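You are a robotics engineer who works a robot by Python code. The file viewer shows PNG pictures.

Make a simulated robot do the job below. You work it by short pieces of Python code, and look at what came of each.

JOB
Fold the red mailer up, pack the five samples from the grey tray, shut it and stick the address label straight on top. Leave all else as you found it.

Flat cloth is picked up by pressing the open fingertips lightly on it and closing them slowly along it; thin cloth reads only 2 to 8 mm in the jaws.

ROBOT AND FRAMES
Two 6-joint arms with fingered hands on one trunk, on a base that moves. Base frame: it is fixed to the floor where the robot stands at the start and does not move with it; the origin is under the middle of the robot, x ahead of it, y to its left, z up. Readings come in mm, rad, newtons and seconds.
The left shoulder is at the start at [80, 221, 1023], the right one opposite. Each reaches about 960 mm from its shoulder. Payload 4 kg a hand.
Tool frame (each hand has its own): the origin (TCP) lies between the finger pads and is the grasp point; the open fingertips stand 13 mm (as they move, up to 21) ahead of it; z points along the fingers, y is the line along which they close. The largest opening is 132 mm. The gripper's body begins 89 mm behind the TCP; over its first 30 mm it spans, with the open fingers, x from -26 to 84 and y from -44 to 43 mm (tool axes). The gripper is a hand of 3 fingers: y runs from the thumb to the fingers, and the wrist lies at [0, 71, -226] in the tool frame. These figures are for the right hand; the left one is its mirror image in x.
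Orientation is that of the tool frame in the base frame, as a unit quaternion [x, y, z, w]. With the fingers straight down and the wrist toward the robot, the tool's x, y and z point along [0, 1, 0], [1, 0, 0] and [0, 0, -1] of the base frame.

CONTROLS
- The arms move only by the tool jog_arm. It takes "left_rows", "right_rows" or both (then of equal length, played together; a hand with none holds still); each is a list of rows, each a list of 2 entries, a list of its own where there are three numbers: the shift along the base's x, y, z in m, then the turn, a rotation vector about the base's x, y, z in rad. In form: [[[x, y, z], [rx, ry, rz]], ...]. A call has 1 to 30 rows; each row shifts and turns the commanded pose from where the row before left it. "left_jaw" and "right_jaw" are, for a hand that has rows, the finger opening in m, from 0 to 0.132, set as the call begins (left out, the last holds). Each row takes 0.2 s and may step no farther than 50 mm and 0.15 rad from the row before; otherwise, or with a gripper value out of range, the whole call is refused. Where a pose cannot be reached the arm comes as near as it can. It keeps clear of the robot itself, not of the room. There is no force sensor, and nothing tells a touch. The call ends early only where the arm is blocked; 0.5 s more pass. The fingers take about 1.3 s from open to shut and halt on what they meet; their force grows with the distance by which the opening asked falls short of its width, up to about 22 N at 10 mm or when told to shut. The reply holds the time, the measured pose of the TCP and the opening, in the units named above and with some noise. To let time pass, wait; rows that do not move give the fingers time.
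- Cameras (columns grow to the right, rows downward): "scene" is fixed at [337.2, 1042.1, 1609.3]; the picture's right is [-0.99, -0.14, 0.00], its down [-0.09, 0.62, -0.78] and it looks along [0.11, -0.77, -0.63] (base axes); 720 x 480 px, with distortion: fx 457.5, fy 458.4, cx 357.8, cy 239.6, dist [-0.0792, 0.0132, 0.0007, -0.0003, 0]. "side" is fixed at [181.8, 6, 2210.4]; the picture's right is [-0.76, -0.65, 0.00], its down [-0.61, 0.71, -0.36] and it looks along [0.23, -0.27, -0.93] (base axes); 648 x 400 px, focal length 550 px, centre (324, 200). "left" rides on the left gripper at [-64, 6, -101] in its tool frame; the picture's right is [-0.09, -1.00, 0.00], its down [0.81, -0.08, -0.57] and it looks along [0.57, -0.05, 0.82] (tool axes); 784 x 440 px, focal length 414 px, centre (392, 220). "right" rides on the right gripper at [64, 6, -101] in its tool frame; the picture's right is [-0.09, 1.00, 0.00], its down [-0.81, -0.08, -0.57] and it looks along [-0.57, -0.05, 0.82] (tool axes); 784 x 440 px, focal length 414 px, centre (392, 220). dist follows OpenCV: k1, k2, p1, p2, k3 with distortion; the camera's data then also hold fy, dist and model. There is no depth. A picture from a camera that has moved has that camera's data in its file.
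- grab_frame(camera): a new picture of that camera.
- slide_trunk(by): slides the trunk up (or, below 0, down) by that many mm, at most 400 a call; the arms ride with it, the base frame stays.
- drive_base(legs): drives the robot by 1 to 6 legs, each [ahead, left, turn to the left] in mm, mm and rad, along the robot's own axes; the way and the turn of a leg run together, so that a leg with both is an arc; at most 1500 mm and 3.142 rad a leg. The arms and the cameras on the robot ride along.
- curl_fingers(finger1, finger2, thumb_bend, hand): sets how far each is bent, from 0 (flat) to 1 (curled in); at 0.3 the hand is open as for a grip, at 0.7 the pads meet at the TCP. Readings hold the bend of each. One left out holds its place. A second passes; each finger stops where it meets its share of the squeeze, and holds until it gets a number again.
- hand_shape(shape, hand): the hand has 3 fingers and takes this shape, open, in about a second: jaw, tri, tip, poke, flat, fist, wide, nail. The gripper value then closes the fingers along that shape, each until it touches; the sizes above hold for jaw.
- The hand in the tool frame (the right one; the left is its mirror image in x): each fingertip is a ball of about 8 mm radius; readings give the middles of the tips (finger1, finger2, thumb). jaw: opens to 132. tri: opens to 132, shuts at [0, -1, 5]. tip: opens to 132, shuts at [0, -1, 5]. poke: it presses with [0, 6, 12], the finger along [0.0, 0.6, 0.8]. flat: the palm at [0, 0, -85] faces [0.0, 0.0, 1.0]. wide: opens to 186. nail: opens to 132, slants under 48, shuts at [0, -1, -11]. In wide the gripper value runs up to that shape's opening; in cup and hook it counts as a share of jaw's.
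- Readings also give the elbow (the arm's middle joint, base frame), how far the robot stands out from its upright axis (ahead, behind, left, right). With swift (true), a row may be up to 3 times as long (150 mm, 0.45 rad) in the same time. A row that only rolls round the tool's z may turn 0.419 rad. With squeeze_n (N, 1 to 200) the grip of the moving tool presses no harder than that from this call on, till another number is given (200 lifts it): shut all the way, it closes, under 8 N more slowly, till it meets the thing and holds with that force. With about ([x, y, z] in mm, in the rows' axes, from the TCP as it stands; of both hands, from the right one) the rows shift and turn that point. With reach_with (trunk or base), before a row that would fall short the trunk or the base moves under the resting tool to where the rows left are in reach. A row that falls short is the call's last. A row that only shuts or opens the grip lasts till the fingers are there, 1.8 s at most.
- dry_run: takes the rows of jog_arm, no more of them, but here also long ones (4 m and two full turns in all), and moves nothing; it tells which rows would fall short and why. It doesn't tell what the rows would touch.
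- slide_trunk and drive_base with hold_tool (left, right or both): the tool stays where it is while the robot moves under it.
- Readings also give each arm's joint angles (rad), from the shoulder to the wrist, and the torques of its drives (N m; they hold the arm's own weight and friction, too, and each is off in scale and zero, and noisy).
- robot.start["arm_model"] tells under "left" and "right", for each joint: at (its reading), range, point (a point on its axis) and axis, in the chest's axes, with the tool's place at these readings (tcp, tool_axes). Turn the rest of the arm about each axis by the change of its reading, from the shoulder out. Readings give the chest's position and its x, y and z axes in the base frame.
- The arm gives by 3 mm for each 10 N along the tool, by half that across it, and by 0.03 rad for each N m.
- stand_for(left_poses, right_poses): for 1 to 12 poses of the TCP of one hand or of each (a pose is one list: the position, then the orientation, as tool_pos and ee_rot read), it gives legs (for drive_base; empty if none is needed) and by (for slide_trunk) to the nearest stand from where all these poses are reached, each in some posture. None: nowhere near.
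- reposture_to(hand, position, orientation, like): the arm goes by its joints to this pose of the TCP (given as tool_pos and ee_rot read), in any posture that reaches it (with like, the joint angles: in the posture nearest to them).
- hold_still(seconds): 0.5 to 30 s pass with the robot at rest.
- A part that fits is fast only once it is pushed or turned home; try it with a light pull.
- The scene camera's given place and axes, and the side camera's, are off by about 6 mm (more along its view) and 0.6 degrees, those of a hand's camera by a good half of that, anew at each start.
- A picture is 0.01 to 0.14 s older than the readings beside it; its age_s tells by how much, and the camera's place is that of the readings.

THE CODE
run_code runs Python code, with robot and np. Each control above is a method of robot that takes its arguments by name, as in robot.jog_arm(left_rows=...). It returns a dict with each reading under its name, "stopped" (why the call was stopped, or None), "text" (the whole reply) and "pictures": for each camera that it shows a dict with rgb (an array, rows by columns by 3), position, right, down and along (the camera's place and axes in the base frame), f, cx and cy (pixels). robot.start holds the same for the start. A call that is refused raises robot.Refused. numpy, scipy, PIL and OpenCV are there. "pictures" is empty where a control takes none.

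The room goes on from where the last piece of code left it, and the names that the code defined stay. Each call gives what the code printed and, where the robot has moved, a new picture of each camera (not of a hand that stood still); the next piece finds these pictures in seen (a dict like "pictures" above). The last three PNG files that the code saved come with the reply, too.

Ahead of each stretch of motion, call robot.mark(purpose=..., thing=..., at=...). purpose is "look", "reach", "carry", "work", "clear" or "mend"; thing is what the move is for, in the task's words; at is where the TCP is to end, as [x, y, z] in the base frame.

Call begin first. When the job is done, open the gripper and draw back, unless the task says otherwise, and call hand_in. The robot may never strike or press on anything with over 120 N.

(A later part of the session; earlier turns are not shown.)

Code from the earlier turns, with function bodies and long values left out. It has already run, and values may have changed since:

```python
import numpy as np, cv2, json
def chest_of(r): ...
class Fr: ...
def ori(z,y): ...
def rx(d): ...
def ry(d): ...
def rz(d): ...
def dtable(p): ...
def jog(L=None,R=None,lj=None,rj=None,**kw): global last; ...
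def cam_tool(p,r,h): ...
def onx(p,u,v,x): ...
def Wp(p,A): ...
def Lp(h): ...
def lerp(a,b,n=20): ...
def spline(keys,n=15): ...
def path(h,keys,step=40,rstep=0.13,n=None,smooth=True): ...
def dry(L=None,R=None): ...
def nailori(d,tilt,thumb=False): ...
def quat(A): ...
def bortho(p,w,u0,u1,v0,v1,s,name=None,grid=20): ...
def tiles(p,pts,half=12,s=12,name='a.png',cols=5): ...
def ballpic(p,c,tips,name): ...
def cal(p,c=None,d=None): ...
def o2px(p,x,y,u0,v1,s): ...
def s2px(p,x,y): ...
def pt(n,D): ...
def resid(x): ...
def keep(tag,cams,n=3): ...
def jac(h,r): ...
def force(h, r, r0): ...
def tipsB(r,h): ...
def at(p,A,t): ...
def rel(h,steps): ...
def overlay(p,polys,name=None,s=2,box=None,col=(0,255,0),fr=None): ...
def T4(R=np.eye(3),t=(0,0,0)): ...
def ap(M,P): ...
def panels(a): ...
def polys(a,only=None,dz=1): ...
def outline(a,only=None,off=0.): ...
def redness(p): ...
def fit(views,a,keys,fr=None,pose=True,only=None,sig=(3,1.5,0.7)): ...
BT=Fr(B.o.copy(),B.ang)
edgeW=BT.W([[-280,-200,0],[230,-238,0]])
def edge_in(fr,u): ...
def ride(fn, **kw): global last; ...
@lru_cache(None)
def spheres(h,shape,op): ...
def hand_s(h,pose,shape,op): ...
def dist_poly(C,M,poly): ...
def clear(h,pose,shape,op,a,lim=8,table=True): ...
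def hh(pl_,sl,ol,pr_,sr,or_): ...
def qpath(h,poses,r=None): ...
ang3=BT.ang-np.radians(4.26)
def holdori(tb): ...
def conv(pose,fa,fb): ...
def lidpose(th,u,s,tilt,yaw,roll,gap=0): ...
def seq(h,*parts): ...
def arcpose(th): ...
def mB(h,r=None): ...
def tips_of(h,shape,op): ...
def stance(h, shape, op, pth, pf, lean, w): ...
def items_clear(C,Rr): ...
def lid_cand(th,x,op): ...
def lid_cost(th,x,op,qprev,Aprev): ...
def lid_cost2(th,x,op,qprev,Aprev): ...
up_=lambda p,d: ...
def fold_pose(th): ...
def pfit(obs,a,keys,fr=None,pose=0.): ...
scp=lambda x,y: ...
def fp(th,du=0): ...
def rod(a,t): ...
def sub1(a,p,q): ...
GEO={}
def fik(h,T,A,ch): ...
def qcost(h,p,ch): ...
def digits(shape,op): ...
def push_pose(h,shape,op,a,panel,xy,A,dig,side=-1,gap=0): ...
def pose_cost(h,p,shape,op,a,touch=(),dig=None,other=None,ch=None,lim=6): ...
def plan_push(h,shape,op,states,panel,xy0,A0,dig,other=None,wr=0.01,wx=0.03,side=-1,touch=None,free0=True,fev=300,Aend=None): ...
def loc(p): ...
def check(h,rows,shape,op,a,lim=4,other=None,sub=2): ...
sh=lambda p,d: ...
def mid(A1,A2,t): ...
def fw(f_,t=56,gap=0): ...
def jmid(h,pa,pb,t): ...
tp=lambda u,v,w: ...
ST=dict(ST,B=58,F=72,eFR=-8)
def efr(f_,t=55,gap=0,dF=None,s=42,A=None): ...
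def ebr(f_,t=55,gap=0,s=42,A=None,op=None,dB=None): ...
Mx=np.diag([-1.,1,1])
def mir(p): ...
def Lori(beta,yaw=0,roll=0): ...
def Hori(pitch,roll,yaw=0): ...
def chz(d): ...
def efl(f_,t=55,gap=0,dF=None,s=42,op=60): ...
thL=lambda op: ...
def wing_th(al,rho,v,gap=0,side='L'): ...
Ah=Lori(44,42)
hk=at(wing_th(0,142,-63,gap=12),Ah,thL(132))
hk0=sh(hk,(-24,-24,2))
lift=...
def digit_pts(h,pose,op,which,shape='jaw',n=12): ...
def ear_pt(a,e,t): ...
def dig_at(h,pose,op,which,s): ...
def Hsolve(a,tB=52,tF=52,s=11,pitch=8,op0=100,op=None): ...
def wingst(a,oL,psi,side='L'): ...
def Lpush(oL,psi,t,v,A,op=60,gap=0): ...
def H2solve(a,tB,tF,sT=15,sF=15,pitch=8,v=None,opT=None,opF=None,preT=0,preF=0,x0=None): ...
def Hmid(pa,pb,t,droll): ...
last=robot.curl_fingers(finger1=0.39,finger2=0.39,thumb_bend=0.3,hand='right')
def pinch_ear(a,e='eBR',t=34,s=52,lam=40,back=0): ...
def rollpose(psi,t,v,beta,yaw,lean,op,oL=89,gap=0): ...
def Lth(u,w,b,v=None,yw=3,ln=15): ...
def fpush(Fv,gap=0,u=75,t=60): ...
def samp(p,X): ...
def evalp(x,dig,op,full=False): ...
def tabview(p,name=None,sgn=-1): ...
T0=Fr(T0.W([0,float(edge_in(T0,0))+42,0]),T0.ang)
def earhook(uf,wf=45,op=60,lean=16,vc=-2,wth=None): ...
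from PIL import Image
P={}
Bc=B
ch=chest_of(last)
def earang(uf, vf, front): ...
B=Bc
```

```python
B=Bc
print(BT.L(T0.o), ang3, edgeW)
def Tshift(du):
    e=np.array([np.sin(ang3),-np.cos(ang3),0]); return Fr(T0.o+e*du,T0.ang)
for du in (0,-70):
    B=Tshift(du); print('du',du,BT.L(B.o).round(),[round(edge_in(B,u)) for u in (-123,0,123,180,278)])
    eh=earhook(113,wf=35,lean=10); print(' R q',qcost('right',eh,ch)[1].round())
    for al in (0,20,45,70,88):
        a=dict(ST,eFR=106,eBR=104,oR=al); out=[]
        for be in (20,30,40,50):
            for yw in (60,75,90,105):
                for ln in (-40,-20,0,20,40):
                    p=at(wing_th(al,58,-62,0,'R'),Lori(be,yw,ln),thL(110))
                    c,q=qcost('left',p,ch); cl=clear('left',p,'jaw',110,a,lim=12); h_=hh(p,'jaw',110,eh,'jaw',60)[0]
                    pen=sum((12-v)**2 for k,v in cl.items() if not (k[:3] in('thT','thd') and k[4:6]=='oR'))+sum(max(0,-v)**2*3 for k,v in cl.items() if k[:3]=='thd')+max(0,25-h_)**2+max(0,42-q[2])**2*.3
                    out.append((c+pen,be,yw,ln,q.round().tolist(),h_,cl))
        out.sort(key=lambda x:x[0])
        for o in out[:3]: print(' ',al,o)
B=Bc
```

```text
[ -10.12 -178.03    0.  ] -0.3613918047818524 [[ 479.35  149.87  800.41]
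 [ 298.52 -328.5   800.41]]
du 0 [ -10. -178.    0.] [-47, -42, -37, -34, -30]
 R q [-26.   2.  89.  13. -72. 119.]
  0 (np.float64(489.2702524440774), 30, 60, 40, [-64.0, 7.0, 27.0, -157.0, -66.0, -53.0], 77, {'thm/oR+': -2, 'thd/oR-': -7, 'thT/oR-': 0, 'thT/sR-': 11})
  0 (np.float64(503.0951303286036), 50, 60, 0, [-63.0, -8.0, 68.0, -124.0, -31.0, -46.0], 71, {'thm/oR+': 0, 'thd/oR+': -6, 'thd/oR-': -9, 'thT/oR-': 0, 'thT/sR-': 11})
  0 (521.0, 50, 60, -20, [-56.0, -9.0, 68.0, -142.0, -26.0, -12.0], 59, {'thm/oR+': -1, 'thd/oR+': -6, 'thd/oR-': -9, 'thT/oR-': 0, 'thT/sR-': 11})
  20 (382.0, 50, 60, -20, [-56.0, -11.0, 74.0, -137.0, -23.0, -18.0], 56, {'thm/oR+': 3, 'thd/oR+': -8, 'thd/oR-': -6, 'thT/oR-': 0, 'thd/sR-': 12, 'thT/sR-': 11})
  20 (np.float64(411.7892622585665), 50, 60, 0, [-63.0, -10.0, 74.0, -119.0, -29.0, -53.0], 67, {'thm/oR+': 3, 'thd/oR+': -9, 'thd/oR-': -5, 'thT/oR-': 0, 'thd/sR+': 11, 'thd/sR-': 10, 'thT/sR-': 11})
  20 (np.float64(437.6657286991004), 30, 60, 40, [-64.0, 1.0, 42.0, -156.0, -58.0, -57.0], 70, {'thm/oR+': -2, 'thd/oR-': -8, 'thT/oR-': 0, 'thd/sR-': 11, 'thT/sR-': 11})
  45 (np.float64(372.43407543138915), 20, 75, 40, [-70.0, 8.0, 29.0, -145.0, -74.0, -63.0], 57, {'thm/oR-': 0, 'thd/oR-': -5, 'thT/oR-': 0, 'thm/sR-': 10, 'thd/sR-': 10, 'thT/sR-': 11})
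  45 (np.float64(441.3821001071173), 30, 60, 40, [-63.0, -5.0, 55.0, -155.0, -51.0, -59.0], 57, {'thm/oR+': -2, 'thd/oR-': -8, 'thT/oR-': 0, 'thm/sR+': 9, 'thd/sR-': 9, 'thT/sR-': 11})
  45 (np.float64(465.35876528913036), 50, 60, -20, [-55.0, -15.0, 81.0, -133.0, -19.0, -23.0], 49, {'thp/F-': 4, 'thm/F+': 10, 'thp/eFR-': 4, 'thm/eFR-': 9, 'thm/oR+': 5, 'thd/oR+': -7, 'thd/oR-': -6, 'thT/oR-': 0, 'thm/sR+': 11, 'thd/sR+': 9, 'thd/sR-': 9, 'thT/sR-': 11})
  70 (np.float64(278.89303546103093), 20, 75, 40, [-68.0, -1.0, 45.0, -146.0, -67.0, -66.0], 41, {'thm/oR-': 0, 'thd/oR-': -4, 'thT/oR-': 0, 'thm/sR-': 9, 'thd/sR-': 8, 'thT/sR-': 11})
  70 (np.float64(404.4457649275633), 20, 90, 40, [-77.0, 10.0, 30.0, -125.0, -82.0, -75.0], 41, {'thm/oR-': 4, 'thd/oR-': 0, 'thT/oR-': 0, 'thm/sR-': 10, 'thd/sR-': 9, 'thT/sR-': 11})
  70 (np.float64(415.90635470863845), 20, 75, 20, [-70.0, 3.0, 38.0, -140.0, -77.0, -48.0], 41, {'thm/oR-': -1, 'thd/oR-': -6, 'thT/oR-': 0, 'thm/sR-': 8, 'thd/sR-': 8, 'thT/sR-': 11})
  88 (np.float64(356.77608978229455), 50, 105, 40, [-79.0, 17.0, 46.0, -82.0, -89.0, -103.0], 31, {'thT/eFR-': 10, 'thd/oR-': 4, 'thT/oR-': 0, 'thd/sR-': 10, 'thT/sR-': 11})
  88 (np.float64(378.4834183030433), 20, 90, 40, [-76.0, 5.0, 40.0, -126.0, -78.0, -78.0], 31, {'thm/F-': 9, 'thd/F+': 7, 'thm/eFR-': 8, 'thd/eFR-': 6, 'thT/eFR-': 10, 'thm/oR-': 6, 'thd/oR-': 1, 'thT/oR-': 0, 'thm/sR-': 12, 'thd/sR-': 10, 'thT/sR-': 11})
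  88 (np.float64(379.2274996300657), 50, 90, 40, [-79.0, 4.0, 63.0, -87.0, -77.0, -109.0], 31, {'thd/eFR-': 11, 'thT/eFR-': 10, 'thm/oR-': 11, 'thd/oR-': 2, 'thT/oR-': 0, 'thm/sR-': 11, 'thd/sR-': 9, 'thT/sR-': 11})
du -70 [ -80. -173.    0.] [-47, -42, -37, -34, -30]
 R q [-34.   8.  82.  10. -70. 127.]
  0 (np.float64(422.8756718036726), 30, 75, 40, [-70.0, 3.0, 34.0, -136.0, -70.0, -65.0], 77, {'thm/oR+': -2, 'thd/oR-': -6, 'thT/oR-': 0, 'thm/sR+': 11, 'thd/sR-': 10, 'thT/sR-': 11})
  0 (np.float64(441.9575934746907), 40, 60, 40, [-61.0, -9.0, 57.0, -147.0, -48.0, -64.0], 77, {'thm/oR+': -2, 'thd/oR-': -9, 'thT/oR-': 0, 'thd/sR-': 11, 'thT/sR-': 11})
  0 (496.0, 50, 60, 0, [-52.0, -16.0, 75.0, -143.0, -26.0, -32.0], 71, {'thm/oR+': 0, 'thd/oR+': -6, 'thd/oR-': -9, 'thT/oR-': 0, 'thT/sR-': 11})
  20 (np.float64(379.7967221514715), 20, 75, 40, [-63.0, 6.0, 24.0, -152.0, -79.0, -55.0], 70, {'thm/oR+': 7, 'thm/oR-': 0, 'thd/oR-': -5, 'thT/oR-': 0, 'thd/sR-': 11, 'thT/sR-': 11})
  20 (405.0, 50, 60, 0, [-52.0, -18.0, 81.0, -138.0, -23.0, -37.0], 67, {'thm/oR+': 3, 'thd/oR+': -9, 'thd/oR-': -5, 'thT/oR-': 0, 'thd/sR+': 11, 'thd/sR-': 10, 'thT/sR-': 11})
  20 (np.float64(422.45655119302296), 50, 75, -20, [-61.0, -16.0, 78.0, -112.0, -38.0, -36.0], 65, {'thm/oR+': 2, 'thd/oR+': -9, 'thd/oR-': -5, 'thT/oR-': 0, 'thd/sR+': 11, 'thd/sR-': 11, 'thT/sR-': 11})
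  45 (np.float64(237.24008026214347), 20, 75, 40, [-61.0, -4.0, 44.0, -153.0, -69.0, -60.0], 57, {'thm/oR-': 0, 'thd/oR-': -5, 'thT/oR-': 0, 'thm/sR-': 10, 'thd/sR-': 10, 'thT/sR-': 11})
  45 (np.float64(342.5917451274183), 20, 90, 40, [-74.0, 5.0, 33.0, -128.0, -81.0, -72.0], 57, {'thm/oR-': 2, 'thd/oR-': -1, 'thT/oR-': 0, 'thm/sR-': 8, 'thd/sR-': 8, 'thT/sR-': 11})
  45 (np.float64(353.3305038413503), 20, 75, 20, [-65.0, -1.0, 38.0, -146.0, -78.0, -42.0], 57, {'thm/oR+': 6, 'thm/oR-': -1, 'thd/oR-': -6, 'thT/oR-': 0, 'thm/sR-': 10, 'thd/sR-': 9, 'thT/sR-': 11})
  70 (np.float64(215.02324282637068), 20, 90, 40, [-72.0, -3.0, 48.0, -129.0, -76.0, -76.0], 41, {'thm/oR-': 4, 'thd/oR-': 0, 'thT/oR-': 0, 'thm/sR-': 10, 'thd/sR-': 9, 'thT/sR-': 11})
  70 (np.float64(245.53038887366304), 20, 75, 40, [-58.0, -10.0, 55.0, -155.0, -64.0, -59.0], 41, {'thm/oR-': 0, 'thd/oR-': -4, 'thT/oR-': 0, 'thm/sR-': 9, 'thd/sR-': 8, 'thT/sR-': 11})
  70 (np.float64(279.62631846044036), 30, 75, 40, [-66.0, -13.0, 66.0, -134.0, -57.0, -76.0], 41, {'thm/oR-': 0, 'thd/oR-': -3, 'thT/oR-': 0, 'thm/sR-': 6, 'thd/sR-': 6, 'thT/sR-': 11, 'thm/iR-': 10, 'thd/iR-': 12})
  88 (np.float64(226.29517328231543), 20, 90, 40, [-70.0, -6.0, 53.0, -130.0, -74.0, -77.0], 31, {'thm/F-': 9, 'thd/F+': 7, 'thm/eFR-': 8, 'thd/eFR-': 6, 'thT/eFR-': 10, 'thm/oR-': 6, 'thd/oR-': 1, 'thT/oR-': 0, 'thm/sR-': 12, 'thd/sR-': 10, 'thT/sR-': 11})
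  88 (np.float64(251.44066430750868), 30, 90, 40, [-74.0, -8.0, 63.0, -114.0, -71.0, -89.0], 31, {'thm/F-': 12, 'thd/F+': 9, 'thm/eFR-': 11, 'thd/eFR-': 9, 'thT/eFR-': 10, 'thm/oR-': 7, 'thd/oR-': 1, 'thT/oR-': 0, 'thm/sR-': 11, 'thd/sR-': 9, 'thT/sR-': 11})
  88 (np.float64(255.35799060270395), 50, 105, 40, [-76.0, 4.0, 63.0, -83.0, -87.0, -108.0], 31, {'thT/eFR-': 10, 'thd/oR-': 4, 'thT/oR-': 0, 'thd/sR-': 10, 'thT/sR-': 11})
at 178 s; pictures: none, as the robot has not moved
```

```python
for h in ('left','right'):
    print(h,[(np.round(np.degrees(j['range'])).tolist()) for j in robot.start['arm_model'][h]['joints']] if 'joints' in robot.start['arm_model'][h] else robot.start['arm_model'][h].keys())
Rori=lambda b,y=0,l=0: Mx@Lori(b,y,l)@Mx
thR=lambda op:tips_of('right','jaw',op)[2]
def sweepL(ut,op=36,lean=10,left=8,yaw=-13,vc=2,wlow=10.5):
    A=rz(yaw)@rx(lean)@ry(-left)@ori([0,0,-1],[0,-1,0]); t=[A@x for x in tips_of('left','jaw',op)]
    low=min(x[2] for x in t); return (np.array([ut-t[2][0],vc,wlow-low]),A)
def earstate(p,op,a):
    t=[p[0]+p[1]@x for x in tips_of('left','jaw',op)]; fi=min(t[:2],key=lambda x:x[0])
    return dict(a,eFR=max(67,earang(fi[0],fi[1],1)),eBR=max(69,earang(t[2][0],t[2][1],0))),t
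for du,dz in ((0,0),(-50,0),(-50,-80)):
    B=Tshift(du); c2=(ch[0]+[0,0,dz],ch[1]); print('== du',du,'dz',dz)
    for yaw in (-13,0,13):
      for ut in (165,100):
        p=sweepL(ut,yaw=yaw); a,t=earstate(p,36,dict(ST,oR=88 if ut<110 else 0))
        print(yaw,ut,np.round(t).tolist(),round(a['eFR']),round(a['eBR']),qcost('left',p,c2)[1].round(),clear('left',p,'jaw',36,a,lim=6))
    for be,yw,ln in ((30,90,90),(30,90,-90),(35,60,50),(35,60,-50)):
        A=Rori(be,yw,ln); print(be,yw,ln,'z',A[:,2],'y',A[:,1])
B=Bc
```

```text
left dict_keys(['at', 'range', 'point', 'axis', 'slides', 'tcp', 'tool_axes'])
right dict_keys(['at', 'range', 'point', 'axis', 'slides', 'tcp', 'tool_axes'])
== du 0 dz 0
-13 165 [[142.0, -20.0, 10.0], [165.0, -25.0, 14.0], [165.0, 28.0, 22.0]] 79 69 [ -45.    7.   78.  -22.  -38. -141.] {'f1p/eFR+': -11, 'f1m/eFR-': -11, 'f1d/eFR-': -4, 'f1T/eFR-': 0, 'f1d/oR+': 5, 'f1T/oR+': 0, 'f2T/oR+': 4, 'f1T/table': 2, 'f2T/table': 6}
-13 100 [[77.0, -20.0, 10.0], [100.0, -25.0, 14.0], [100.0, 28.0, 22.0]] 134 122 [ -38.    1.   85.  -13.  -37. -153.] {'f1d/base+': 5, 'f1T/base+': 0, 'f2T/base+': 4, 'thp/eBR+': -1, 'thm/eBR+': -11, 'thm/eBR-': -10, 'thd/eBR-': -5, 'thT/eBR-': 0, 'f1p/eFR+': -1, 'f1m/eFR+': -6, 'f1d/eFR+': -8, 'f1d/eFR-': -8, 'f1T/eFR-': 1, 'f2p/eFR-': -11, 'f2m/eFR-': -11, 'f2d/eFR-': 0, 'f1T/table': 2, 'f2T/table': 6}
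0 165 [[153.0, -23.0, 10.0], [177.0, -23.0, 14.0], [165.0, 29.0, 22.0]] 69 69 [ -49.    9.   76.  -37.  -46. -119.] {'f1p/eFR-': -6, 'f1m/eFR-': -2, 'f1d/eFR-': 0, 'f1T/eFR-': 0, 'f1d/oR+': 5, 'f1T/oR+': 0, 'f2T/oR+': 4, 'f1T/table': 2, 'f2T/table': 6}
0 100 [[88.0, -23.0, 10.0], [112.0, -23.0, 14.0], [100.0, 29.0, 22.0]] 128 123 [ -42.    2.   84.  -31.  -44. -128.] {'f1d/base+': 5, 'f1T/base+': 0, 'f2T/base+': 4, 'thp/eBR+': 0, 'thm/eBR+': -10, 'thm/eBR-': -9, 'thd/eBR-': -6, 'thT/eBR-': 0, 'f1p/eFR+': -4, 'f1m/eFR+': -9, 'f1d/eFR+': -9, 'f1d/eFR-': -7, 'f1T/eFR-': 0, 'f2p/eFR-': -3, 'f2m/eFR-': -2, 'f2m/oR+': 5, 'f2d/oR+': 4, 'f2T/oR+': 3, 'f1T/table': 2, 'f2T/table': 6}
13 165 [[165.0, -25.0, 10.0], [189.0, -20.0, 14.0], [165.0, 29.0, 22.0]] 67 69 [ -53.   12.   72.  -46.  -56. -102.] {'f1d/oR+': 5, 'f1T/oR+': 0, 'f2T/oR+': 4, 'f1T/table': 2, 'f2T/table': 6}
13 100 [[100.0, -25.0, 10.0], [124.0, -20.0, 14.0], [100.0, 29.0, 22.0]] 120 122 [ -46.    5.   81.  -42.  -53. -109.] {'f1d/base+': 5, 'f1T/base+': 0, 'f2T/base+': 4, 'thp/eBR+': 0, 'thm/eBR+': -9, 'thm/eBR-': -10, 'thd/eBR-': -7, 'thT/eBR-': 0, 'f1p/eFR+': -10, 'f1m/eFR+': -11, 'f1m/eFR-': -10, 'f1d/eFR-': -6, 'f1T/eFR-': 0, 'f2p/oR+': -7, 'f2m/oR+': -10, 'f2d/oR+': -9, 'f2T/oR+': -8, 'f2p/sR+': -6, 'f2p/iR+': -5, 'palm/iR+': 0, 'wrist/iR+': -1, 'f1T/table': 2, 'f2T/table': 6}
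30 90 90 z [ 0.5   0.87 -0.  ] y [ 0.87 -0.5  -0.  ]
30 90 -90 z [-0.5   0.87 -0.  ] y [-0.87 -0.5  -0.  ]
35 60 50 z [-0.03  0.93 -0.37] y [ 0.83 -0.18 -0.53]
35 60 -50 z [-0.79  0.49 -0.37] y [-0.26 -0.81 -0.53]
== du -50 dz 0
-13 165 [[142.0, -20.0, 10.0], [165.0, -25.0, 14.0], [165.0, 28.0, 22.0]] 79 69 [ -40.    2.   84.  -15.  -37. -150.] {'f1p/eFR+': -11, 'f1m/eFR-': -11, 'f1d/eFR-': -4, 'f1T/eFR-': 0, 'f1d/oR+': 5, 'f1T/oR+': 0, 'f2T/oR+': 4, 'f1T/table': 2, 'f2T/table': 6}
-13 100 [[77.0, -20.0, 10.0], [100.0, -25.0, 14.0], [100.0, 28.0, 22.0]] 134 122 [ -31.   -3.   90.   -4.  -37. -164.] {'f1d/base+': 5, 'f1T/base+': 0, 'f2T/base+': 4, 'thp/eBR+': -1, 'thm/eBR+': -11, 'thm/eBR-': -10, 'thd/eBR-': -5, 'thT/eBR-': 0, 'f1p/eFR+': -1, 'f1m/eFR+': -6, 'f1d/eFR+': -8, 'f1d/eFR-': -8, 'f1T/eFR-': 1, 'f2p/eFR-': -11, 'f2m/eFR-': -11, 'f2d/eFR-': 0, 'f1T/table': 2, 'f2T/table': 6}
0 165 [[153.0, -23.0, 10.0], [177.0, -23.0, 14.0], [165.0, 29.0, 22.0]] 69 69 [ -44.    4.   82.  -33.  -44. -125.] {'f1p/eFR-': -6, 'f1m/eFR-': -2, 'f1d/eFR-': 0, 'f1T/eFR-': 0, 'f1d/oR+': 5, 'f1T/oR+': 0, 'f2T/oR+': 4, 'f1T/table': 2, 'f2T/table': 6}
0 100 [[88.0, -23.0, 10.0], [112.0, -23.0, 14.0], [100.0, 29.0, 22.0]] 128 123 [ -36.   -2.   89.  -25.  -41. -136.] {'f1d/base+': 5, 'f1T/base+': 0, 'f2T/base+': 4, 'thp/eBR+': 0, 'thm/eBR+': -10, 'thm/eBR-': -9, 'thd/eBR-': -6, 'thT/eBR-': 0, 'f1p/eFR+': -4, 'f1m/eFR+': -9, 'f1d/eFR+': -9, 'f1d/eFR-': -7, 'f1T/eFR-': 0, 'f2p/eFR-': -3, 'f2m/eFR-': -2, 'f2m/oR+': 5, 'f2d/oR+': 4, 'f2T/oR+': 3, 'f1T/table': 2, 'f2T/table': 6}
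13 165 [[165.0, -25.0, 10.0], [189.0, -20.0, 14.0], [165.0, 29.0, 22.0]] 67 69 [ -48.    6.   79.  -43.  -54. -108.] {'f1d/oR+': 5, 'f1T/oR+': 0, 'f2T/oR+': 4, 'f1T/table': 2, 'f2T/table': 6}
13 100 [[100.0, -25.0, 10.0], [124.0, -20.0, 14.0], [100.0, 29.0, 22.0]] 120 122 [ -41.   -0.   87.  -39.  -50. -116.] {'f1d/base+': 5, 'f1T/base+': 0, 'f2T/base+': 4, 'thp/eBR+': 0, 'thm/eBR+': -9, 'thm/eBR-': -10, 'thd/eBR-': -7, 'thT/eBR-': 0, 'f1p/eFR+': -10, 'f1m/eFR+': -11, 'f1m/eFR-': -10, 'f1d/eFR-': -6, 'f1T/eFR-': 0, 'f2p/oR+': -7, 'f2m/oR+': -10, 'f2d/oR+': -9, 'f2T/oR+': -8, 'f2p/sR+': -6, 'f2p/iR+': -5, 'palm/iR+': 0, 'wrist/iR+': -1, 'f1T/table': 2, 'f2T/table': 6}
30 90 90 z [ 0.5   0.87 -0.  ] y [ 0.87 -0.5  -0.  ]
30 90 -90 z [-0.5   0.87 -0.  ] y [-0.87 -0.5  -0.  ]
35 60 50 z [-0.03  0.93 -0.37] y [ 0.83 -0.18 -0.53]
35 60 -50 z [-0.79  0.49 -0.37] y [-0.26 -0.81 -0.53]
== du -50 dz -80
-13 165 [[142.0, -20.0, 10.0], [165.0, -25.0, 14.0], [165.0, 28.0, 22.0]] 79 69 [ -40.    1.   98.  -12.  -51. -154.] {'f1p/eFR+': -11, 'f1m/eFR-': -11, 'f1d/eFR-': -4, 'f1T/eFR-': 0, 'f1d/oR+': 5, 'f1T/oR+': 0, 'f2T/oR+': 4, 'f1T/table': 2, 'f2T/table': 6}
-13 100 [[77.0, -20.0, 10.0], [100.0, -25.0, 14.0], [100.0, 28.0, 22.0]] 134 122 [ -31.   -3.  104.   -3.  -50. -165.] {'f1d/base+': 5, 'f1T/base+': 0, 'f2T/base+': 4, 'thp/eBR+': -1, 'thm/eBR+': -11, 'thm/eBR-': -10, 'thd/eBR-': -5, 'thT/eBR-': 0, 'f1p/eFR+': -1, 'f1m/eFR+': -6, 'f1d/eFR+': -8, 'f1d/eFR-': -8, 'f1T/eFR-': 1, 'f2p/eFR-': -11, 'f2m/eFR-': -11, 'f2d/eFR-': 0, 'f1T/table': 2, 'f2T/table': 6}
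0 165 [[153.0, -23.0, 10.0], [177.0, -23.0, 14.0], [165.0, 29.0, 22.0]] 69 69 [ -44.    3.   97.  -27.  -56. -134.] {'f1p/eFR-': -6, 'f1m/eFR-': -2, 'f1d/eFR-': 0, 'f1T/eFR-': 0, 'f1d/oR+': 5, 'f1T/oR+': 0, 'f2T/oR+': 4, 'f1T/table': 2, 'f2T/table': 6}
0 100 [[88.0, -23.0, 10.0], [112.0, -23.0, 14.0], [100.0, 29.0, 22.0]] 128 123 [ -36.   -3.  103.  -20.  -54. -143.] {'f1d/base+': 5, 'f1T/base+': 0, 'f2T/base+': 4, 'thp/eBR+': 0, 'thm/eBR+': -10, 'thm/eBR-': -9, 'thd/eBR-': -6, 'thT/eBR-': 0, 'f1p/eFR+': -4, 'f1m/eFR+': -9, 'f1d/eFR+': -9, 'f1d/eFR-': -7, 'f1T/eFR-': 0, 'f2p/eFR-': -3, 'f2m/eFR-': -2, 'f2m/oR+': 5, 'f2d/oR+': 4, 'f2T/oR+': 3, 'f1T/table': 2, 'f2T/table': 6}
13 165 [[165.0, -25.0, 10.0], [189.0, -20.0, 14.0], [165.0, 29.0, 22.0]] 67 69 [ -48.    5.   94.  -38.  -65. -118.] {'f1d/oR+': 5, 'f1T/oR+': 0, 'f2T/oR+': 4, 'f1T/table': 2, 'f2T/table': 6}
13 100 [[100.0, -25.0, 10.0], [124.0, -20.0, 14.0], [100.0, 29.0, 22.0]] 120 122 [ -41.   -1.  101.  -33.  -61. -125.] {'f1d/base+': 5, 'f1T/base+': 0, 'f2T/base+': 4, 'thp/eBR+': 0, 'thm/eBR+': -9, 'thm/eBR-': -10, 'thd/eBR-': -7, 'thT/eBR-': 0, 'f1p/eFR+': -10, 'f1m/eFR+': -11, 'f1m/eFR-': -10, 'f1d/eFR-': -6, 'f1T/eFR-': 0, 'f2p/oR+': -7, 'f2m/oR+': -10, 'f2d/oR+': -9, 'f2T/oR+': -8, 'f2p/sR+': -6, 'f2p/iR+': -5, 'palm/iR+': 0, 'wrist/iR+': -1, 'f1T/table': 2, 'f2T/table': 6}
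30 90 90 z [ 0.5   0.87 -0.  ] y [ 0.87 -0.5  -0.  ]
30 90 -90 z [-0.5   0.87 -0.  ] y [-0.87 -0.5  -0.  ]
35 60 50 z [-0.03  0.93 -0.37] y [ 0.83 -0.18 -0.53]
35 60 -50 z [-0.79  0.49 -0.37] y [-0.26 -0.81 -0.53]
at 178 s; pictures: none, as the robot has not moved
```

```python
def upf(A,op): 
    f=tips_of('left','jaw',op)[:2]; return max(f,key=lambda x:(A@x)[2])
def liftL(al,A,op,rho=56,v=-63,gap=0): return at(wing_th(al,rho,v,gap,'R'),A,upf(A,op))
for du in (0,-50):
    B=Tshift(du); eh=earhook(113,wf=35,lean=10); print('== du',du)
    res=[]
    for op in (60,100):
      for be in (75,90,105):
        for yw in (-30,-15,0):
            for ln in (45,55,65):
                A=Lori(be,yw,ln); tot=0; info=[]
                for al in (0,45,88):
                    a=dict(ST,eFR=108,eBR=104,oR=al); p=liftL(al,A,op)
                    c,q=qcost('left',p,ch); cl=clear('left',p,'jaw',op,a,lim=10); h_=hh(p,'jaw',op,eh,'jaw',60)[0]
                    own=lambda k:k[0]=='f' and k[2] in 'Td' and k[4:6] in('oR','sR')
                    tot+=c+sum((10-v)**2 for k,v in cl.items() if not own(k))+sum(max(0,-v)**2 for k,v in cl.items() if own(k))+max(0,25-h_)**2+max(0,42-q[2])**2*.3+max(0,abs(q[3])-100)**2*.1
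                    info.append((al,q.round().tolist(),h_,cl))
                res.append((tot,op,be,yw,ln,info))
    res.sort(key=lambda x:x[0])
    for r_ in res[:4]:
        print(round(r_[0]),r_[1:5]); [print('    ',i) for i in r_[5]]
B=Bc
```

```text
== du 0
1044 (100, 90, 0, 65)
     (0, [-72.0, 9.0, 48.0, -119.0, -25.0, -124.0], 76, {'f1m/oR+': -1, 'f1d/oR-': -8, 'f1T/oR-': 0})
     (45, [-72.0, 2.0, 65.0, -97.0, -21.0, -149.0], 57, {'f1m/oR-': -1, 'f1d/oR-': -6, 'f1T/oR-': 0, 'f1m/sR-': 6, 'f1d/sR-': 5})
     (88, [-69.0, -5.0, 77.0, -84.0, -18.0, -163.0], 32, {'f1m/F-': 5, 'f1d/F+': 5, 'f2d/F-': 5, 'f2d/F+': 5, 'f2T/F+': 7, 'f1m/eFR-': 5, 'f1d/eFR-': 4, 'f2d/eFR-': 4, 'f2T/eFR-': 6, 'f1m/oR-': 3, 'f1d/oR-': -1, 'f1T/oR-': 0, 'f2d/oR-': 1, 'f2T/oR-': 1, 'f1m/sR-': 8, 'f1d/sR-': 6})
1278 (100, 105, 0, 65)
     (0, [-75.0, 25.0, 22.0, -108.0, -40.0, -128.0], 76, {'f1m/oR+': -2, 'f1d/oR-': -9, 'f1T/oR-': 0, 'f1m/sR+': 6, 'f1d/sR-': 6, 'thd/table': 10, 'thT/table': 4})
     (45, [-75.0, 12.0, 52.0, -87.0, -37.0, -155.0], 57, {'f1m/oR-': 0, 'f1d/oR-': -3, 'f1T/oR-': 0, 'f1m/sR-': 4, 'f1d/sR-': 4, 'f1m/iR-': 8, 'f1d/iR-': 9, 'thT/table': 8})
     (88, [-73.0, 4.0, 66.0, -78.0, -36.0, -167.0], 32, {'f2d/F-': 8, 'f2d/F+': 7, 'f2T/F+': 7, 'f1d/eFR-': 10, 'f2d/eFR-': 6, 'f2T/eFR-': 6, 'f1m/oR-': 8, 'f1d/oR-': 1, 'f1T/oR-': 0, 'f2d/oR-': 2, 'f2T/oR-': 1, 'f1d/sR-': 9})
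1293 (100, 90, 0, 45)
     (0, [-67.0, 4.0, 67.0, -29.0, -17.0, 156.0], 76, {'f1m/oR+': 0, 'f1d/oR+': -9, 'f1d/oR-': -5, 'f1T/oR-': 0, 'f2d/oR-': 9})
     (45, [-66.0, 0.0, 79.0, -19.0, -24.0, 145.0], 57, {'f1m/oR+': -6, 'f1d/oR+': -9, 'f1d/oR-': -7, 'f1T/oR-': 0, 'f2d/oR-': 8, 'f1m/sR+': -1, 'f1d/sR+': 0, 'f1d/sR-': 4, 'f1m/iR+': 4, 'f1d/iR+': 7})
     (88, [-63.0, -5.0, 89.0, -11.0, -27.0, 135.0], 32, {'f1m/F-': 7, 'f1m/F+': 5, 'f1d/F+': 7, 'f2d/F-': 5, 'f2T/F+': 5, 'f1m/eFR-': 5, 'f1d/eFR-': 6, 'f2d/eFR-': 4, 'f2T/eFR-': 5, 'f1m/oR-': 0, 'f1d/oR-': -1, 'f1T/oR-': 0, 'f2d/oR-': 1, 'f2T/oR-': 1, 'f1m/sR-': 1, 'f1d/sR-': 1, 'f1m/iR-': 3, 'f1d/iR-': 6})
1318 (100, 90, 0, 55)
     (0, [-70.0, 5.0, 60.0, -81.0, -16.0, -157.0], 76, {'f1m/oR+': -1, 'f1d/oR+': -8, 'f1d/oR-': -8, 'f1T/oR-': 0})
     (45, [-69.0, 0.0, 74.0, -54.0, -18.0, 174.0], 57, {'f1m/oR+': -4, 'f1d/oR-': -9, 'f1T/oR-': 0, 'f2d/oR-': 10, 'f1m/sR+': 2, 'f1d/sR-': 3, 'f1m/iR+': 7, 'f1d/iR-': 9})
     (88, [-66.0, -6.0, 84.0, -39.0, -19.0, 158.0], 32, {'f1m/F-': 5, 'f1d/F+': 6, 'f2d/F-': 5, 'f2d/F+': 5, 'f2T/F+': 6, 'f1m/eFR-': 4, 'f1d/eFR-': 5, 'f2d/eFR-': 4, 'f2T/eFR-': 5, 'f1m/oR-': 1, 'f1d/oR-': -1, 'f1T/oR-': 0, 'f2d/oR-': 1, 'f2T/oR-': 1, 'f1m/sR-': 4, 'f1d/sR-': 3, 'f1m/iR-': 7, 'f1d/iR-': 8})
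== du -50
883 (100, 90, 0, 65)
     (0, [-69.0, 0.0, 59.0, -120.0, -21.0, -125.0], 76, {'f1m/oR+': -1, 'f1d/oR-': -8, 'f1T/oR-': 0})
     (45, [-68.0, -5.0, 73.0, -97.0, -17.0, -149.0], 57, {'f1m/oR-': -1, 'f1d/oR-': -6, 'f1T/oR-': 0, 'f1m/sR-': 6, 'f1d/sR-': 5})
     (88, [-65.0, -12.0, 83.0, -85.0, -14.0, -163.0], 32, {'f1m/F-': 5, 'f1d/F+': 5, 'f2d/F-': 5, 'f2d/F+': 5, 'f2T/F+': 7, 'f1m/eFR-': 5, 'f1d/eFR-': 4, 'f2d/eFR-': 4, 'f2T/eFR-': 6, 'f1m/oR-': 3, 'f1d/oR-': -1, 'f1T/oR-': 0, 'f2d/oR-': 1, 'f2T/oR-': 1, 'f1m/sR-': 8, 'f1d/sR-': 6})
928 (100, 105, 0, 65)
     (0, [-73.0, 11.0, 45.0, -99.0, -36.0, -141.0], 76, {'f1m/oR+': -2, 'f1d/oR-': -9, 'f1T/oR-': 0, 'f1m/sR+': 6, 'f1d/sR-': 6, 'thd/table': 10, 'thT/table': 4})
     (45, [-72.0, 4.0, 63.0, -84.0, -35.0, -160.0], 57, {'f1m/oR-': 0, 'f1d/oR-': -3, 'f1T/oR-': 0, 'f1m/sR-': 4, 'f1d/sR-': 4, 'f1m/iR-': 8, 'f1d/iR-': 9, 'thT/table': 8})
     (88, [-70.0, -3.0, 75.0, -77.0, -33.0, -169.0], 32, {'f2d/F-': 8, 'f2d/F+': 7, 'f2T/F+': 7, 'f1d/eFR-': 10, 'f2d/eFR-': 6, 'f2T/eFR-': 6, 'f1m/oR-': 8, 'f1d/oR-': 1, 'f1T/oR-': 0, 'f2d/oR-': 2, 'f2T/oR-': 1, 'f1d/sR-': 9})
1120 (100, 90, 0, 55)
     (0, [-66.0, -2.0, 69.0, -75.0, -12.0, -165.0], 76, {'f1m/oR+': -1, 'f1d/oR+': -8, 'f1d/oR-': -8, 'f1T/oR-': 0})
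     (45, [-65.0, -7.0, 81.0, -46.0, -16.0, 165.0], 57, {'f1m/oR+': -4, 'f1d/oR-': -9, 'f1T/oR-': 0, 'f2d/oR-': 10, 'f1m/sR+': 2, 'f1d/sR-': 3, 'f1m/iR+': 7, 'f1d/iR-': 9})
     (88, [-61.0, -12.0, 90.0, -29.0, -16.0, 146.0], 32, {'f1m/F-': 5, 'f1d/F+': 6, 'f2d/F-': 5, 'f2d/F+': 5, 'f2T/F+': 6, 'f1m/eFR-': 4, 'f1d/eFR-': 5, 'f2d/eFR-': 4, 'f2T/eFR-': 5, 'f1m/oR-': 1, 'f1d/oR-': -1, 'f1T/oR-': 0, 'f2d/oR-': 1, 'f2T/oR-': 1, 'f1m/sR-': 4, 'f1d/sR-': 3, 'f1m/iR-': 7, 'f1d/iR-': 8})
1217 (100, 105, -15, 65)
     (0, [-69.0, 1.0, 57.0, -111.0, -20.0, -138.0], 76, {'f1m/oR+': -1, 'f1d/oR-': -8, 'f1T/oR-': 0})
     (45, [-69.0, -5.0, 72.0, -86.0, -18.0, -165.0], 57, {'f1m/oR-': -1, 'f1d/oR-': -6, 'f1T/oR-': 0, 'f1m/sR-': 6, 'f1d/sR-': 6})
     (88, [-65.0, -11.0, 82.0, -73.0, -15.0, 179.0], 32, {'f1m/F-': 6, 'f1d/F+': 6, 'f2m/F-': 9, 'f2d/F-': 3, 'f2d/F+': 3, 'f2T/F+': 6, 'f1m/eFR-': 5, 'f1d/eFR-': 5, 'f2m/eFR-': 10, 'f2d/eFR-': 2, 'f2T/eFR-': 4, 'f1m/oR-': 3, 'f1d/oR-': 0, 'f1T/oR-': 0, 'f2d/oR-': -2, 'f2T/oR-': -2, 'f1m/sR-': 8, 'f1d/sR-': 6})
at 178 s; pictures: none, as the robot has not moved
```

```python
def earhookL(uf,wf=35,op=60,lean=10,vc=-2,wth=10.5):
    p=earhook(uf,wf,op,lean,vc,wth); return p
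for du,dz in ((0,0),(-50,0),(-50,-60)):
    B=Tshift(du); c2=(ch[0]+[0,0,dz],ch[1]); print('== du',du,'dz',dz)
    eh=earhook(113,wf=35,lean=10)
    for nm,p in (('start',sh(eh,(57,0,8))),('hook',eh),('hold',sh(eh,(-110,0,0)))):
        print(nm,qcost('left',p,c2)[1].round(),clear('left',p,'jaw',60,dict(ST,eFR=108,eBR=104) if nm=='hook' else ST,lim=8))
    res=[]
    for op in (100,):
      for be in (60,75,90):
        for yw in (0,15,30):
            for ln in (45,55,65):
                A=Rori(be,yw,ln); tot=0; info=[]
                for al in (0,45,88):
                    a=dict(ST,eFR=108,eBR=104,oR=al); p=at(wing_th(al,56,-63,0,'R'),A,thR(op))
                    c,q=qcost('right',p,c2); cl=clear('right',p,'jaw',op,a,lim=10); h_=hh(eh,'jaw',60,p,'jaw',op)[0]
                    own=lambda k:k[:2]=='th' and k[2] in 'Td' and k[4:6] in('oR','sR')
                    tot+=c+sum((10-v)**2 for k,v in cl.items() if not own(k))+sum(max(0,-v)**2 for k,v in cl.items() if own(k))+max(0,25-h_)**2+max(0,42-q[2])**2*.3+max(0,abs(q[3])-100)**2*.1
                    info.append((al,q.round().tolist(),h_,cl))
                res.append((tot,op,be,yw,ln,A[:,2].round(2),info))
    res.sort(key=lambda x:x[0])
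    for r_ in res[:3]:
        print(round(r_[0]),r_[1:6]); [print('    ',i) for i in r_[6]]
B=Bc
```

```text
== du 0 dz 0
start [-43.  15.  74. -22. -94. -52.] {}
hook [-37.  10.  79. -23. -92. -58.] {'thd/base+': 5, 'thT/base+': 0, 'f2m/eBR-': 0, 'f2d/eBR-': 0, 'f2T/eBR-': 0, 'f1m/eFR-': -2, 'f1d/eFR-': 4, 'f1T/eFR-': 4, 'thd/table': 7, 'thT/table': 2}
hold [-24.   3.  88. -22. -88. -71.] {'thd/base+': 5, 'thT/base+': 0, 'thp/eBL+': 8, 'thm/eBL+': 7, 'thp/eFL+': 4, 'thm/eFL+': 5, 'thp/oL+': 6, 'thm/oL+': 6, 'thp/sL-': 2, 'thp/sL+': 2, 'thp/iL-': 0, 'thm/iL-': 0, 'thd/table': 7, 'thT/table': 2}
561 (100, 60, 30, 65, array([-0.04,  0.93, -0.37]))
     (0, [29.0, -26.0, 73.0, 102.0, -65.0, -19.0], 76, {'thm/oR+': -1, 'thd/oR-': -7, 'thT/oR-': 0})
     (45, [23.0, -31.0, 85.0, 103.0, -59.0, -13.0], 57, {'thm/oR+': 6, 'thm/oR-': -1, 'thd/oR-': -5, 'thT/oR-': 0, 'thm/sR-': 8, 'thd/sR-': 6})
     (88, [2.0, -34.0, 91.0, 117.0, -41.0, -17.0], 32, {'thm/F-': 4, 'thd/F+': 6, 'thm/eFR-': 3, 'thd/eFR-': 5, 'thm/oR-': 2, 'thd/oR-': 0, 'thT/oR-': 0, 'thm/sR-': 8, 'thd/sR-': 7})
599 (100, 75, 15, 65, array([-0.02,  0.91, -0.41]))
     (0, [27.0, -28.0, 80.0, 96.0, -60.0, -15.0], 76, {'thm/oR+': -1, 'thd/oR-': -8, 'thT/oR-': 0})
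     (45, [21.0, -33.0, 91.0, 95.0, -55.0, -8.0], 57, {'thm/oR+': 6, 'thm/oR-': -1, 'thd/oR-': -6, 'thT/oR-': 0, 'thm/sR-': 7, 'thd/sR-': 6})
     (88, [1.0, -35.0, 96.0, 105.0, -37.0, -8.0], 32, {'thm/F-': 3, 'thd/F+': 6, 'thm/eFR-': 3, 'thd/eFR-': 5, 'thm/oR-': 1, 'thd/oR-': 0, 'thT/oR-': 0, 'thm/sR-': 7, 'thd/sR-': 6})
638 (100, 90, 0, 65, array([-0.  ,  0.91, -0.42]))
     (0, [24.0, -29.0, 84.0, 91.0, -55.0, -13.0], 76, {'thm/oR+': -1, 'thd/oR-': -8, 'thT/oR-': 0, 'f1d/iR+': 10})
     (45, [18.0, -34.0, 95.0, 89.0, -50.0, -5.0], 57, {'thm/oR+': -1, 'thd/oR-': -6, 'thT/oR-': 0, 'thm/sR+': 7, 'thd/sR-': 5})
     (88, [-1.0, -36.0, 100.0, 95.0, -33.0, -1.0], 32, {'thm/F-': 2, 'thd/F+': 5, 'thm/eFR-': 2, 'thd/eFR-': 4, 'thm/oR-': 1, 'thd/oR-': -1, 'thT/oR-': 0, 'thm/sR-': 6, 'thd/sR-': 6})
== du -50 dz 0
start [-38.  11.  80. -23. -93. -58.] {}
hook [-32.   6.  84. -23. -91. -64.] {'thd/base+': 5, 'thT/base+': 0, 'f2m/eBR-': 0, 'f2d/eBR-': 0, 'f2T/eBR-': 0, 'f1m/eFR-': -2, 'f1d/eFR-': 4, 'f1T/eFR-': 4, 'thd/table': 7, 'thT/table': 2}
hold [-17.   1.  90. -22. -86. -78.] {'thd/base+': 5, 'thT/base+': 0, 'thp/eBL+': 8, 'thm/eBL+': 7, 'thp/eFL+': 4, 'thm/eFL+': 5, 'thp/oL+': 6, 'thm/oL+': 6, 'thp/sL-': 2, 'thp/sL+': 2, 'thp/iL-': 0, 'thm/iL-': 0, 'thd/table': 7, 'thT/table': 2}
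692 (100, 60, 15, 65, array([-0.28,  0.89, -0.37]))
     (0, [23.0, -21.0, 71.0, 95.0, -72.0, -16.0], 76, {'thm/oR+': -2, 'thd/oR-': -8, 'thT/oR-': 0, 'thm/sR+': 8, 'thd/sR-': 5, 'f1d/table': 1, 'f1T/table': -5})
     (45, [19.0, -26.0, 83.0, 94.0, -68.0, -9.0], 57, {'thm/oR-': 0, 'thd/oR-': -2, 'thT/oR-': 0, 'thm/sR-': 5, 'thd/sR-': 4, 'thm/iR-': 10, 'f2T/table': 4})
     (88, [4.0, -29.0, 89.0, 101.0, -55.0, -7.0], 32, {'thm/eFR-': 10, 'thd/eFR-': 10, 'thm/oR-': 7, 'thd/oR-': 2, 'thT/oR-': 0})
771 (100, 60, 15, 55, array([-0.3 ,  0.81, -0.5 ]))
     (0, [23.0, -22.0, 76.0, 90.0, -71.0, -1.0], 76, {'thm/oR+': -2, 'thd/oR+': -9, 'thd/oR-': -7, 'thT/oR-': 0, 'thm/sR+': 7, 'thd/sR+': 5, 'thd/sR-': 7, 'f1d/table': 4, 'f1T/table': -1})
     (45, [19.0, -27.0, 88.0, 89.0, -68.0, 7.0], 57, {'thm/oR+': 9, 'thm/oR-': -3, 'thd/oR-': -3, 'thT/oR-': 0, 'thm/sR-': 2, 'thd/sR-': 1, 'thm/iR-': 5, 'thd/iR-': 7, 'f1d/table': 9, 'f1T/table': 4})
     (88, [6.0, -29.0, 93.0, 94.0, -56.0, 10.0], 32, {'thm/eFR-': 10, 'thm/oR-': 6, 'thd/oR-': 2, 'thT/oR-': 0, 'thm/sR-': 9, 'thd/sR-': 9})
779 (100, 90, 0, 65, array([-0.  ,  0.91, -0.42]))
     (0, [-4.0, -30.0, 85.0, 112.0, -32.0, -20.0], 76, {'thm/oR+': -1, 'thd/oR-': -8, 'thT/oR-': 0, 'f1d/iR+': 10})
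     (45, [-10.0, -34.0, 95.0, 107.0, -26.0, -11.0], 57, {'thm/oR+': -1, 'thd/oR-': -6, 'thT/oR-': 0, 'thm/sR+': 7, 'thd/sR-': 5})
     (88, [-26.0, -34.0, 99.0, 119.0, -11.0, -15.0], 32, {'thm/F-': 2, 'thd/F+': 5, 'thm/eFR-': 2, 'thd/eFR-': 4, 'thm/oR-': 1, 'thd/oR-': -1, 'thT/oR-': 0, 'thm/sR-': 6, 'thd/sR-': 6})
== du -50 dz -60
start [ -38.   10.   90.  -23. -103.  -62.] {}
hook [ -32.    6.   94.  -23. -100.  -68.] {'thd/base+': 5, 'thT/base+': 0, 'f2m/eBR-': 0, 'f2d/eBR-': 0, 'f2T/eBR-': 0, 'f1m/eFR-': -2, 'f1d/eFR-': 4, 'f1T/eFR-': 4, 'thd/table': 7, 'thT/table': 2}
hold [-17.   1. 100. -22. -95. -82.] {'thd/base+': 5, 'thT/base+': 0, 'thp/eBL+': 8, 'thm/eBL+': 7, 'thp/eFL+': 4, 'thm/eFL+': 5, 'thp/oL+': 6, 'thm/oL+': 6, 'thp/sL-': 2, 'thp/sL+': 2, 'thp/iL-': 0, 'thm/iL-': 0, 'thd/table': 7, 'thT/table': 2}
692 (100, 60, 15, 65, array([-0.28,  0.89, -0.37]))
     (0, [23.0, -28.0, 88.0, 91.0, -71.0, -5.0], 76, {'thm/oR+': -2, 'thd/oR-': -8, 'thT/oR-': 0, 'thm/sR+': 8, 'thd/sR-': 5, 'f1d/table': 1, 'f1T/table': -5})
     (45, [19.0, -31.0, 98.0, 91.0, -67.0, 2.0], 57, {'thm/oR-': 0, 'thd/oR-': -2, 'thT/oR-': 0, 'thm/sR-': 5, 'thd/sR-': 4, 'thm/iR-': 10, 'f2T/table': 4})
     (88, [4.0, -33.0, 103.0, 95.0, -53.0, 4.0], 32, {'thm/eFR-': 10, 'thd/eFR-': 10, 'thm/oR-': 7, 'thd/oR-': 2, 'thT/oR-': 0})
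705 (100, 75, 15, 65, array([-0.02,  0.91, -0.41]))
     (0, [-2.0, -35.0, 95.0, 109.0, -35.0, -11.0], 76, {'thm/oR+': -1, 'thd/oR-': -8, 'thT/oR-': 0})
     (45, [-8.0, -38.0, 105.0, 104.0, -28.0, -2.0], 57, {'thm/oR+': 6, 'thm/oR-': -1, 'thd/oR-': -6, 'thT/oR-': 0, 'thm/sR-': 7, 'thd/sR-': 6})
     (88, [-25.0, -38.0, 109.0, 113.0, -11.0, -5.0], 32, {'thm/F-': 3, 'thd/F+': 6, 'thm/eFR-': 3, 'thd/eFR-': 5, 'thm/oR-': 1, 'thd/oR-': 0, 'thT/oR-': 0, 'thm/sR-': 7, 'thd/sR-': 6})
738 (100, 90, 0, 65, array([-0.  ,  0.91, -0.42]))
     (0, [-4.0, -36.0, 99.0, 98.0, -30.0, -3.0], 76, {'thm/oR+': -1, 'thd/oR-': -8, 'thT/oR-': 0, 'f1d/iR+': 10})
     (45, [-10.0, -38.0, 108.0, 88.0, -25.0, 9.0], 57, {'thm/oR+': -1, 'thd/oR-': -6, 'thT/oR-': 0, 'thm/sR+': 7, 'thd/sR-': 5})
     (88, [-26.0, -38.0, 112.0, 69.0, -10.0, 34.0], 32, {'thm/F-': 2, 'thd/F+': 5, 'thm/eFR-': 2, 'thd/eFR-': 4, 'thm/oR-': 1, 'thd/oR-': -1, 'thT/oR-': 0, 'thm/sR-': 6, 'thd/sR-': 6})
at 178 s; pictures: none, as the robot has not moved
```

```python
B=T0; eh=earhook(113,wf=35,lean=10); es=sh(eh,(57,0,8))
res=[]
for op in (80,120):
  for be in (20,35,50):
    for yw in (25,40,55,70):
        for ln in (0,20,40,60):
            A=Rori(be,yw,ln); tot=0; info=[]
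            for al in (0,20,45):
                a=dict(ST,eFR=108,eBR=104,oR=al); p=at(wing_th(al,56,-63,0,'R'),A,thR(op))
                c,q=qcost('right',p,ch); cl=clear('right',p,'jaw',op,a,lim=12)
                own=lambda k:k[:2]=='th' and k[2] in 'Td' and k[4:6] in('oR','sR')
                tot+=c+sum((12-v)**2*(3 if 'table' in k else .3) for k,v in cl.items() if not own(k))+sum(max(0,-v)**2*.5 for k,v in cl.items() if own(k))+max(0,45-q[2])**2*.3+max(0,abs(q[3])-110)**2*.1+max(0,q[4]+35)**2
                info.append((al,q.round().tolist(),cl))
            res.append((tot,op,be,yw,ln,A[:,2].round(2),A[:,1].round(2),info))
res.sort(key=lambda x:x[0])
for r_ in res[:7]:
    print(round(r_[0]),r_[1:7]); [print('    ',i) for i in r_[7]]
B=Bc
```

```text
120 (120, 35, 55, 60, array([-0.06,  0.96, -0.29]), array([ 0.91, -0.06, -0.41]))
     (0, [34.0, -19.0, 57.0, 110.0, -78.0, -25.0], {'thm/oR-': 0, 'thd/oR-': -4, 'thT/oR-': 0, 'thm/sR-': 10, 'thd/sR-': 7})
     (20, [34.0, -22.0, 64.0, 110.0, -77.0, -21.0], {'thm/oR-': 1, 'thd/oR-': -2, 'thT/oR-': 0, 'thm/sR-': 9, 'thd/sR-': 7})
     (45, [28.0, -26.0, 72.0, 113.0, -71.0, -19.0], {'thm/oR-': 3, 'thd/oR-': 0, 'thT/oR-': 0, 'thm/sR-': 10, 'thd/sR-': 8})
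129 (120, 20, 70, 60, array([-0.04,  0.98, -0.17]), array([ 0.88, -0.04, -0.47]))
     (0, [30.0, -12.0, 39.0, 120.0, -86.0, -38.0], {'thm/oR-': 2, 'thd/oR-': -2, 'thT/oR-': 0, 'thm/sR-': 11, 'thd/sR-': 8})
     (20, [30.0, -17.0, 50.0, 120.0, -83.0, -33.0], {'thm/oR-': 3, 'thd/oR-': 0, 'thT/oR-': 0, 'thm/sR-': 11, 'thd/sR-': 9})
     (45, [24.0, -21.0, 60.0, 125.0, -77.0, -30.0], {'thm/oR-': 4, 'thd/oR-': 1, 'thT/oR-': 0, 'thd/sR-': 11})
200 (120, 50, 40, 60, array([-0.07,  0.92, -0.38]), array([ 0.94, -0.07, -0.32]))
     (0, [35.0, -24.0, 69.0, 101.0, -72.0, -16.0], {'thm/oR+': -1, 'thd/oR-': -7, 'thT/oR-': 0, 'thm/sR+': 9, 'thd/sR-': 6})
     (20, [35.0, -26.0, 75.0, 100.0, -71.0, -12.0], {'thm/oR+': 6, 'thm/oR-': -1, 'thd/oR-': -4, 'thT/oR-': 0, 'thm/sR-': 7, 'thd/sR-': 5, 'thm/iR-': 12, 'thd/iR-': 11})
     (45, [30.0, -29.0, 82.0, 102.0, -67.0, -9.0], {'thm/oR-': 1, 'thd/oR-': -1, 'thT/oR-': 0, 'thm/sR-': 7, 'thd/sR-': 6, 'thm/iR-': 11, 'thd/iR-': 11})
226 (120, 35, 55, 40, array([-0.17,  0.88, -0.44]), array([ 0.76, -0.17, -0.63]))
     (0, [35.0, -19.0, 58.0, 111.0, -79.0, -4.0], {'thm/oR+': -2, 'thd/oR-': -6, 'thT/oR-': 0, 'thm/sR+': 7, 'thd/sR-': 5, 'thd/iR-': 11})
     (20, [35.0, -23.0, 66.0, 110.0, -77.0, -0.0], {'thm/oR+': 5, 'thm/oR-': -1, 'thd/oR-': -4, 'thT/oR-': 0, 'thm/sR+': 10, 'thm/sR-': 5, 'thd/sR-': 4, 'thm/iR-': 10, 'thd/iR-': 10})
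     (45, [30.0, -26.0, 73.0, 113.0, -72.0, 2.0], {'thm/oR-': 1, 'thd/oR-': 0, 'thT/oR-': 0, 'thm/sR-': 6, 'thd/sR-': 6, 'thm/iR-': 10, 'thd/iR-': 11})
227 (120, 50, 70, 60, array([ 0.4 ,  0.83, -0.38]), array([ 0.79, -0.53, -0.32]))
     (0, [-54.0, -24.0, 69.0, -117.0, -59.0, -99.0], {'thm/oR+': -1, 'thd/oR-': -6, 'thT/oR-': 0})
     (20, [-54.0, -27.0, 75.0, -115.0, -58.0, -103.0], {'thm/oR+': -1, 'thd/oR-': -7, 'thT/oR-': 0})
     (45, [-57.0, -29.0, 81.0, -111.0, -58.0, -109.0], {'thm/oR+': -1, 'thd/oR-': -7, 'thT/oR-': 0, 'thd/sR-': 10})
253 (80, 50, 40, 60, array([-0.07,  0.92, -0.38]), array([ 0.94, -0.07, -0.32]))
     (0, [25.0, -25.0, 71.0, 109.0, -65.0, -17.0], {'thm/oR+': -1, 'thd/oR-': -8, 'thT/oR-': 0, 'thd/sR-': 12})
     (20, [24.0, -28.0, 77.0, 107.0, -63.0, -14.0], {'thm/oR+': -1, 'thd/oR-': -8, 'thT/oR-': 0, 'thd/sR-': 9})
     (45, [19.0, -31.0, 84.0, 110.0, -58.0, -11.0], {'thm/oR+': -2, 'thd/oR-': -7, 'thT/oR-': 0, 'thm/sR+': 8, 'thd/sR-': 6})
263 (80, 35, 55, 60, array([-0.06,  0.96, -0.29]), array([ 0.91, -0.06, -0.41]))
     (0, [23.0, -21.0, 60.0, 119.0, -71.0, -27.0], {'thm/oR+': -1, 'thd/oR-': -7, 'thT/oR-': 0, 'thd/sR-': 12})
     (20, [23.0, -24.0, 67.0, 118.0, -69.0, -23.0], {'thm/oR+': -1, 'thd/oR-': -7, 'thT/oR-': 0, 'thd/sR-': 10})
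     (45, [17.0, -28.0, 75.0, 122.0, -63.0, -22.0], {'thm/oR+': 6, 'thm/oR-': -1, 'thd/oR-': -6, 'thT/oR-': 0, 'thm/sR-': 10, 'thd/sR-': 8})
at 178 s; pictures: none, as the robot has not moved
```

```python
B=Bc
def toB(p,fr): return (B.L(fr.W(p[0])),B.R.T@fr.R@p[1])
A_pr=Rori(98,0,35)
pressR=at([245,0,10.2],A_pr,thR(60))
B=T0; print(qcost('right',pressR,ch)[1].round(),clear('right',pressR,'jaw',60,ST,lim=14)); print(hh(es,'jaw',60,pressR,'jaw',60)); B=Bc
pR=Lp('right'); print(pR[0],Lp('left')[0])
hovR=toB(sh(pressR,(0,-8,45)),T0)
keys=[((-60,30,84),pR[1]),((-5,-5,130),mid(pR[1],hovR[1],.12)),((110,-50,140),mid(pR[1],hovR[1],.5)),(hovR[0]+[-30,0,40],mid(pR[1],hovR[1],.9)),hovR]
keys=[(np.array(k[0],float),k[1]) for k in keys]
RX=path('right',keys,step=42)
CL=hand_s('left',Lp('left'),'jaw',26)
check('right',RX,'jaw',62,ST,lim=8,other=CL)
dry(R=RX)
```

```text
[ 17. -20. 102.  44. -61.  54.] {'thd/iR+': 5, 'thT/iR+': 0, 'f2d/table': 8, 'f2T/table': 3, 'thd/table': 7, 'thT/table': 2}
(29, 'f1d', 'thm')
[-94.69  34.95  66.62] [-125.3  -13.2   24. ]
0 [-58.  29.  85.] [-12  -4  81  99 -52  76]  hh 29  {}
1 [-31.  13. 112.] [ -9  -8  92  90 -55  84]    {}
2 [ -2.  -7. 131.] [ -4 -11 101  83 -59  89]    {}
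3 [ 30. -20. 135.] [ -1 -14 107  75 -63  91]    {}
4 [ 66. -34. 138.] [  3 -16 111  68 -68  90]    {}
5 [102. -47. 140.] [  7 -17 115  62 -72  88]    {}
6 [133. -60. 137.] [ 10 -19 118  57 -75  84]    {}
7 [165. -76. 128.] [ 13 -21 119  53 -76  79]    {}
8 [193. -88. 114.] [ 15 -23 119  48 -75  72]    {}
9 [217. -92.  97.] [ 16 -24 117  44 -72  66]    {}
10 [240. -92.  63.] [ 18 -23 111  42 -67  59]    {}
dry: right hand would fall short: row 11 (row 11: the arm would meet the robot's body; short by 39.0 mm and 0.087 rad; the last pose is in reach with the trunk moved by 50.0 mm; with reach_with the robot looks for a place from which the rows are in reach)
right fingertips at the last pose, as now bent (base frame): [[293.0, -411.0, 871.0], [274.0, -403.0, 857.0], [320.0, -336.0, 856.0]]
at 178 s; pictures: scene, side
```

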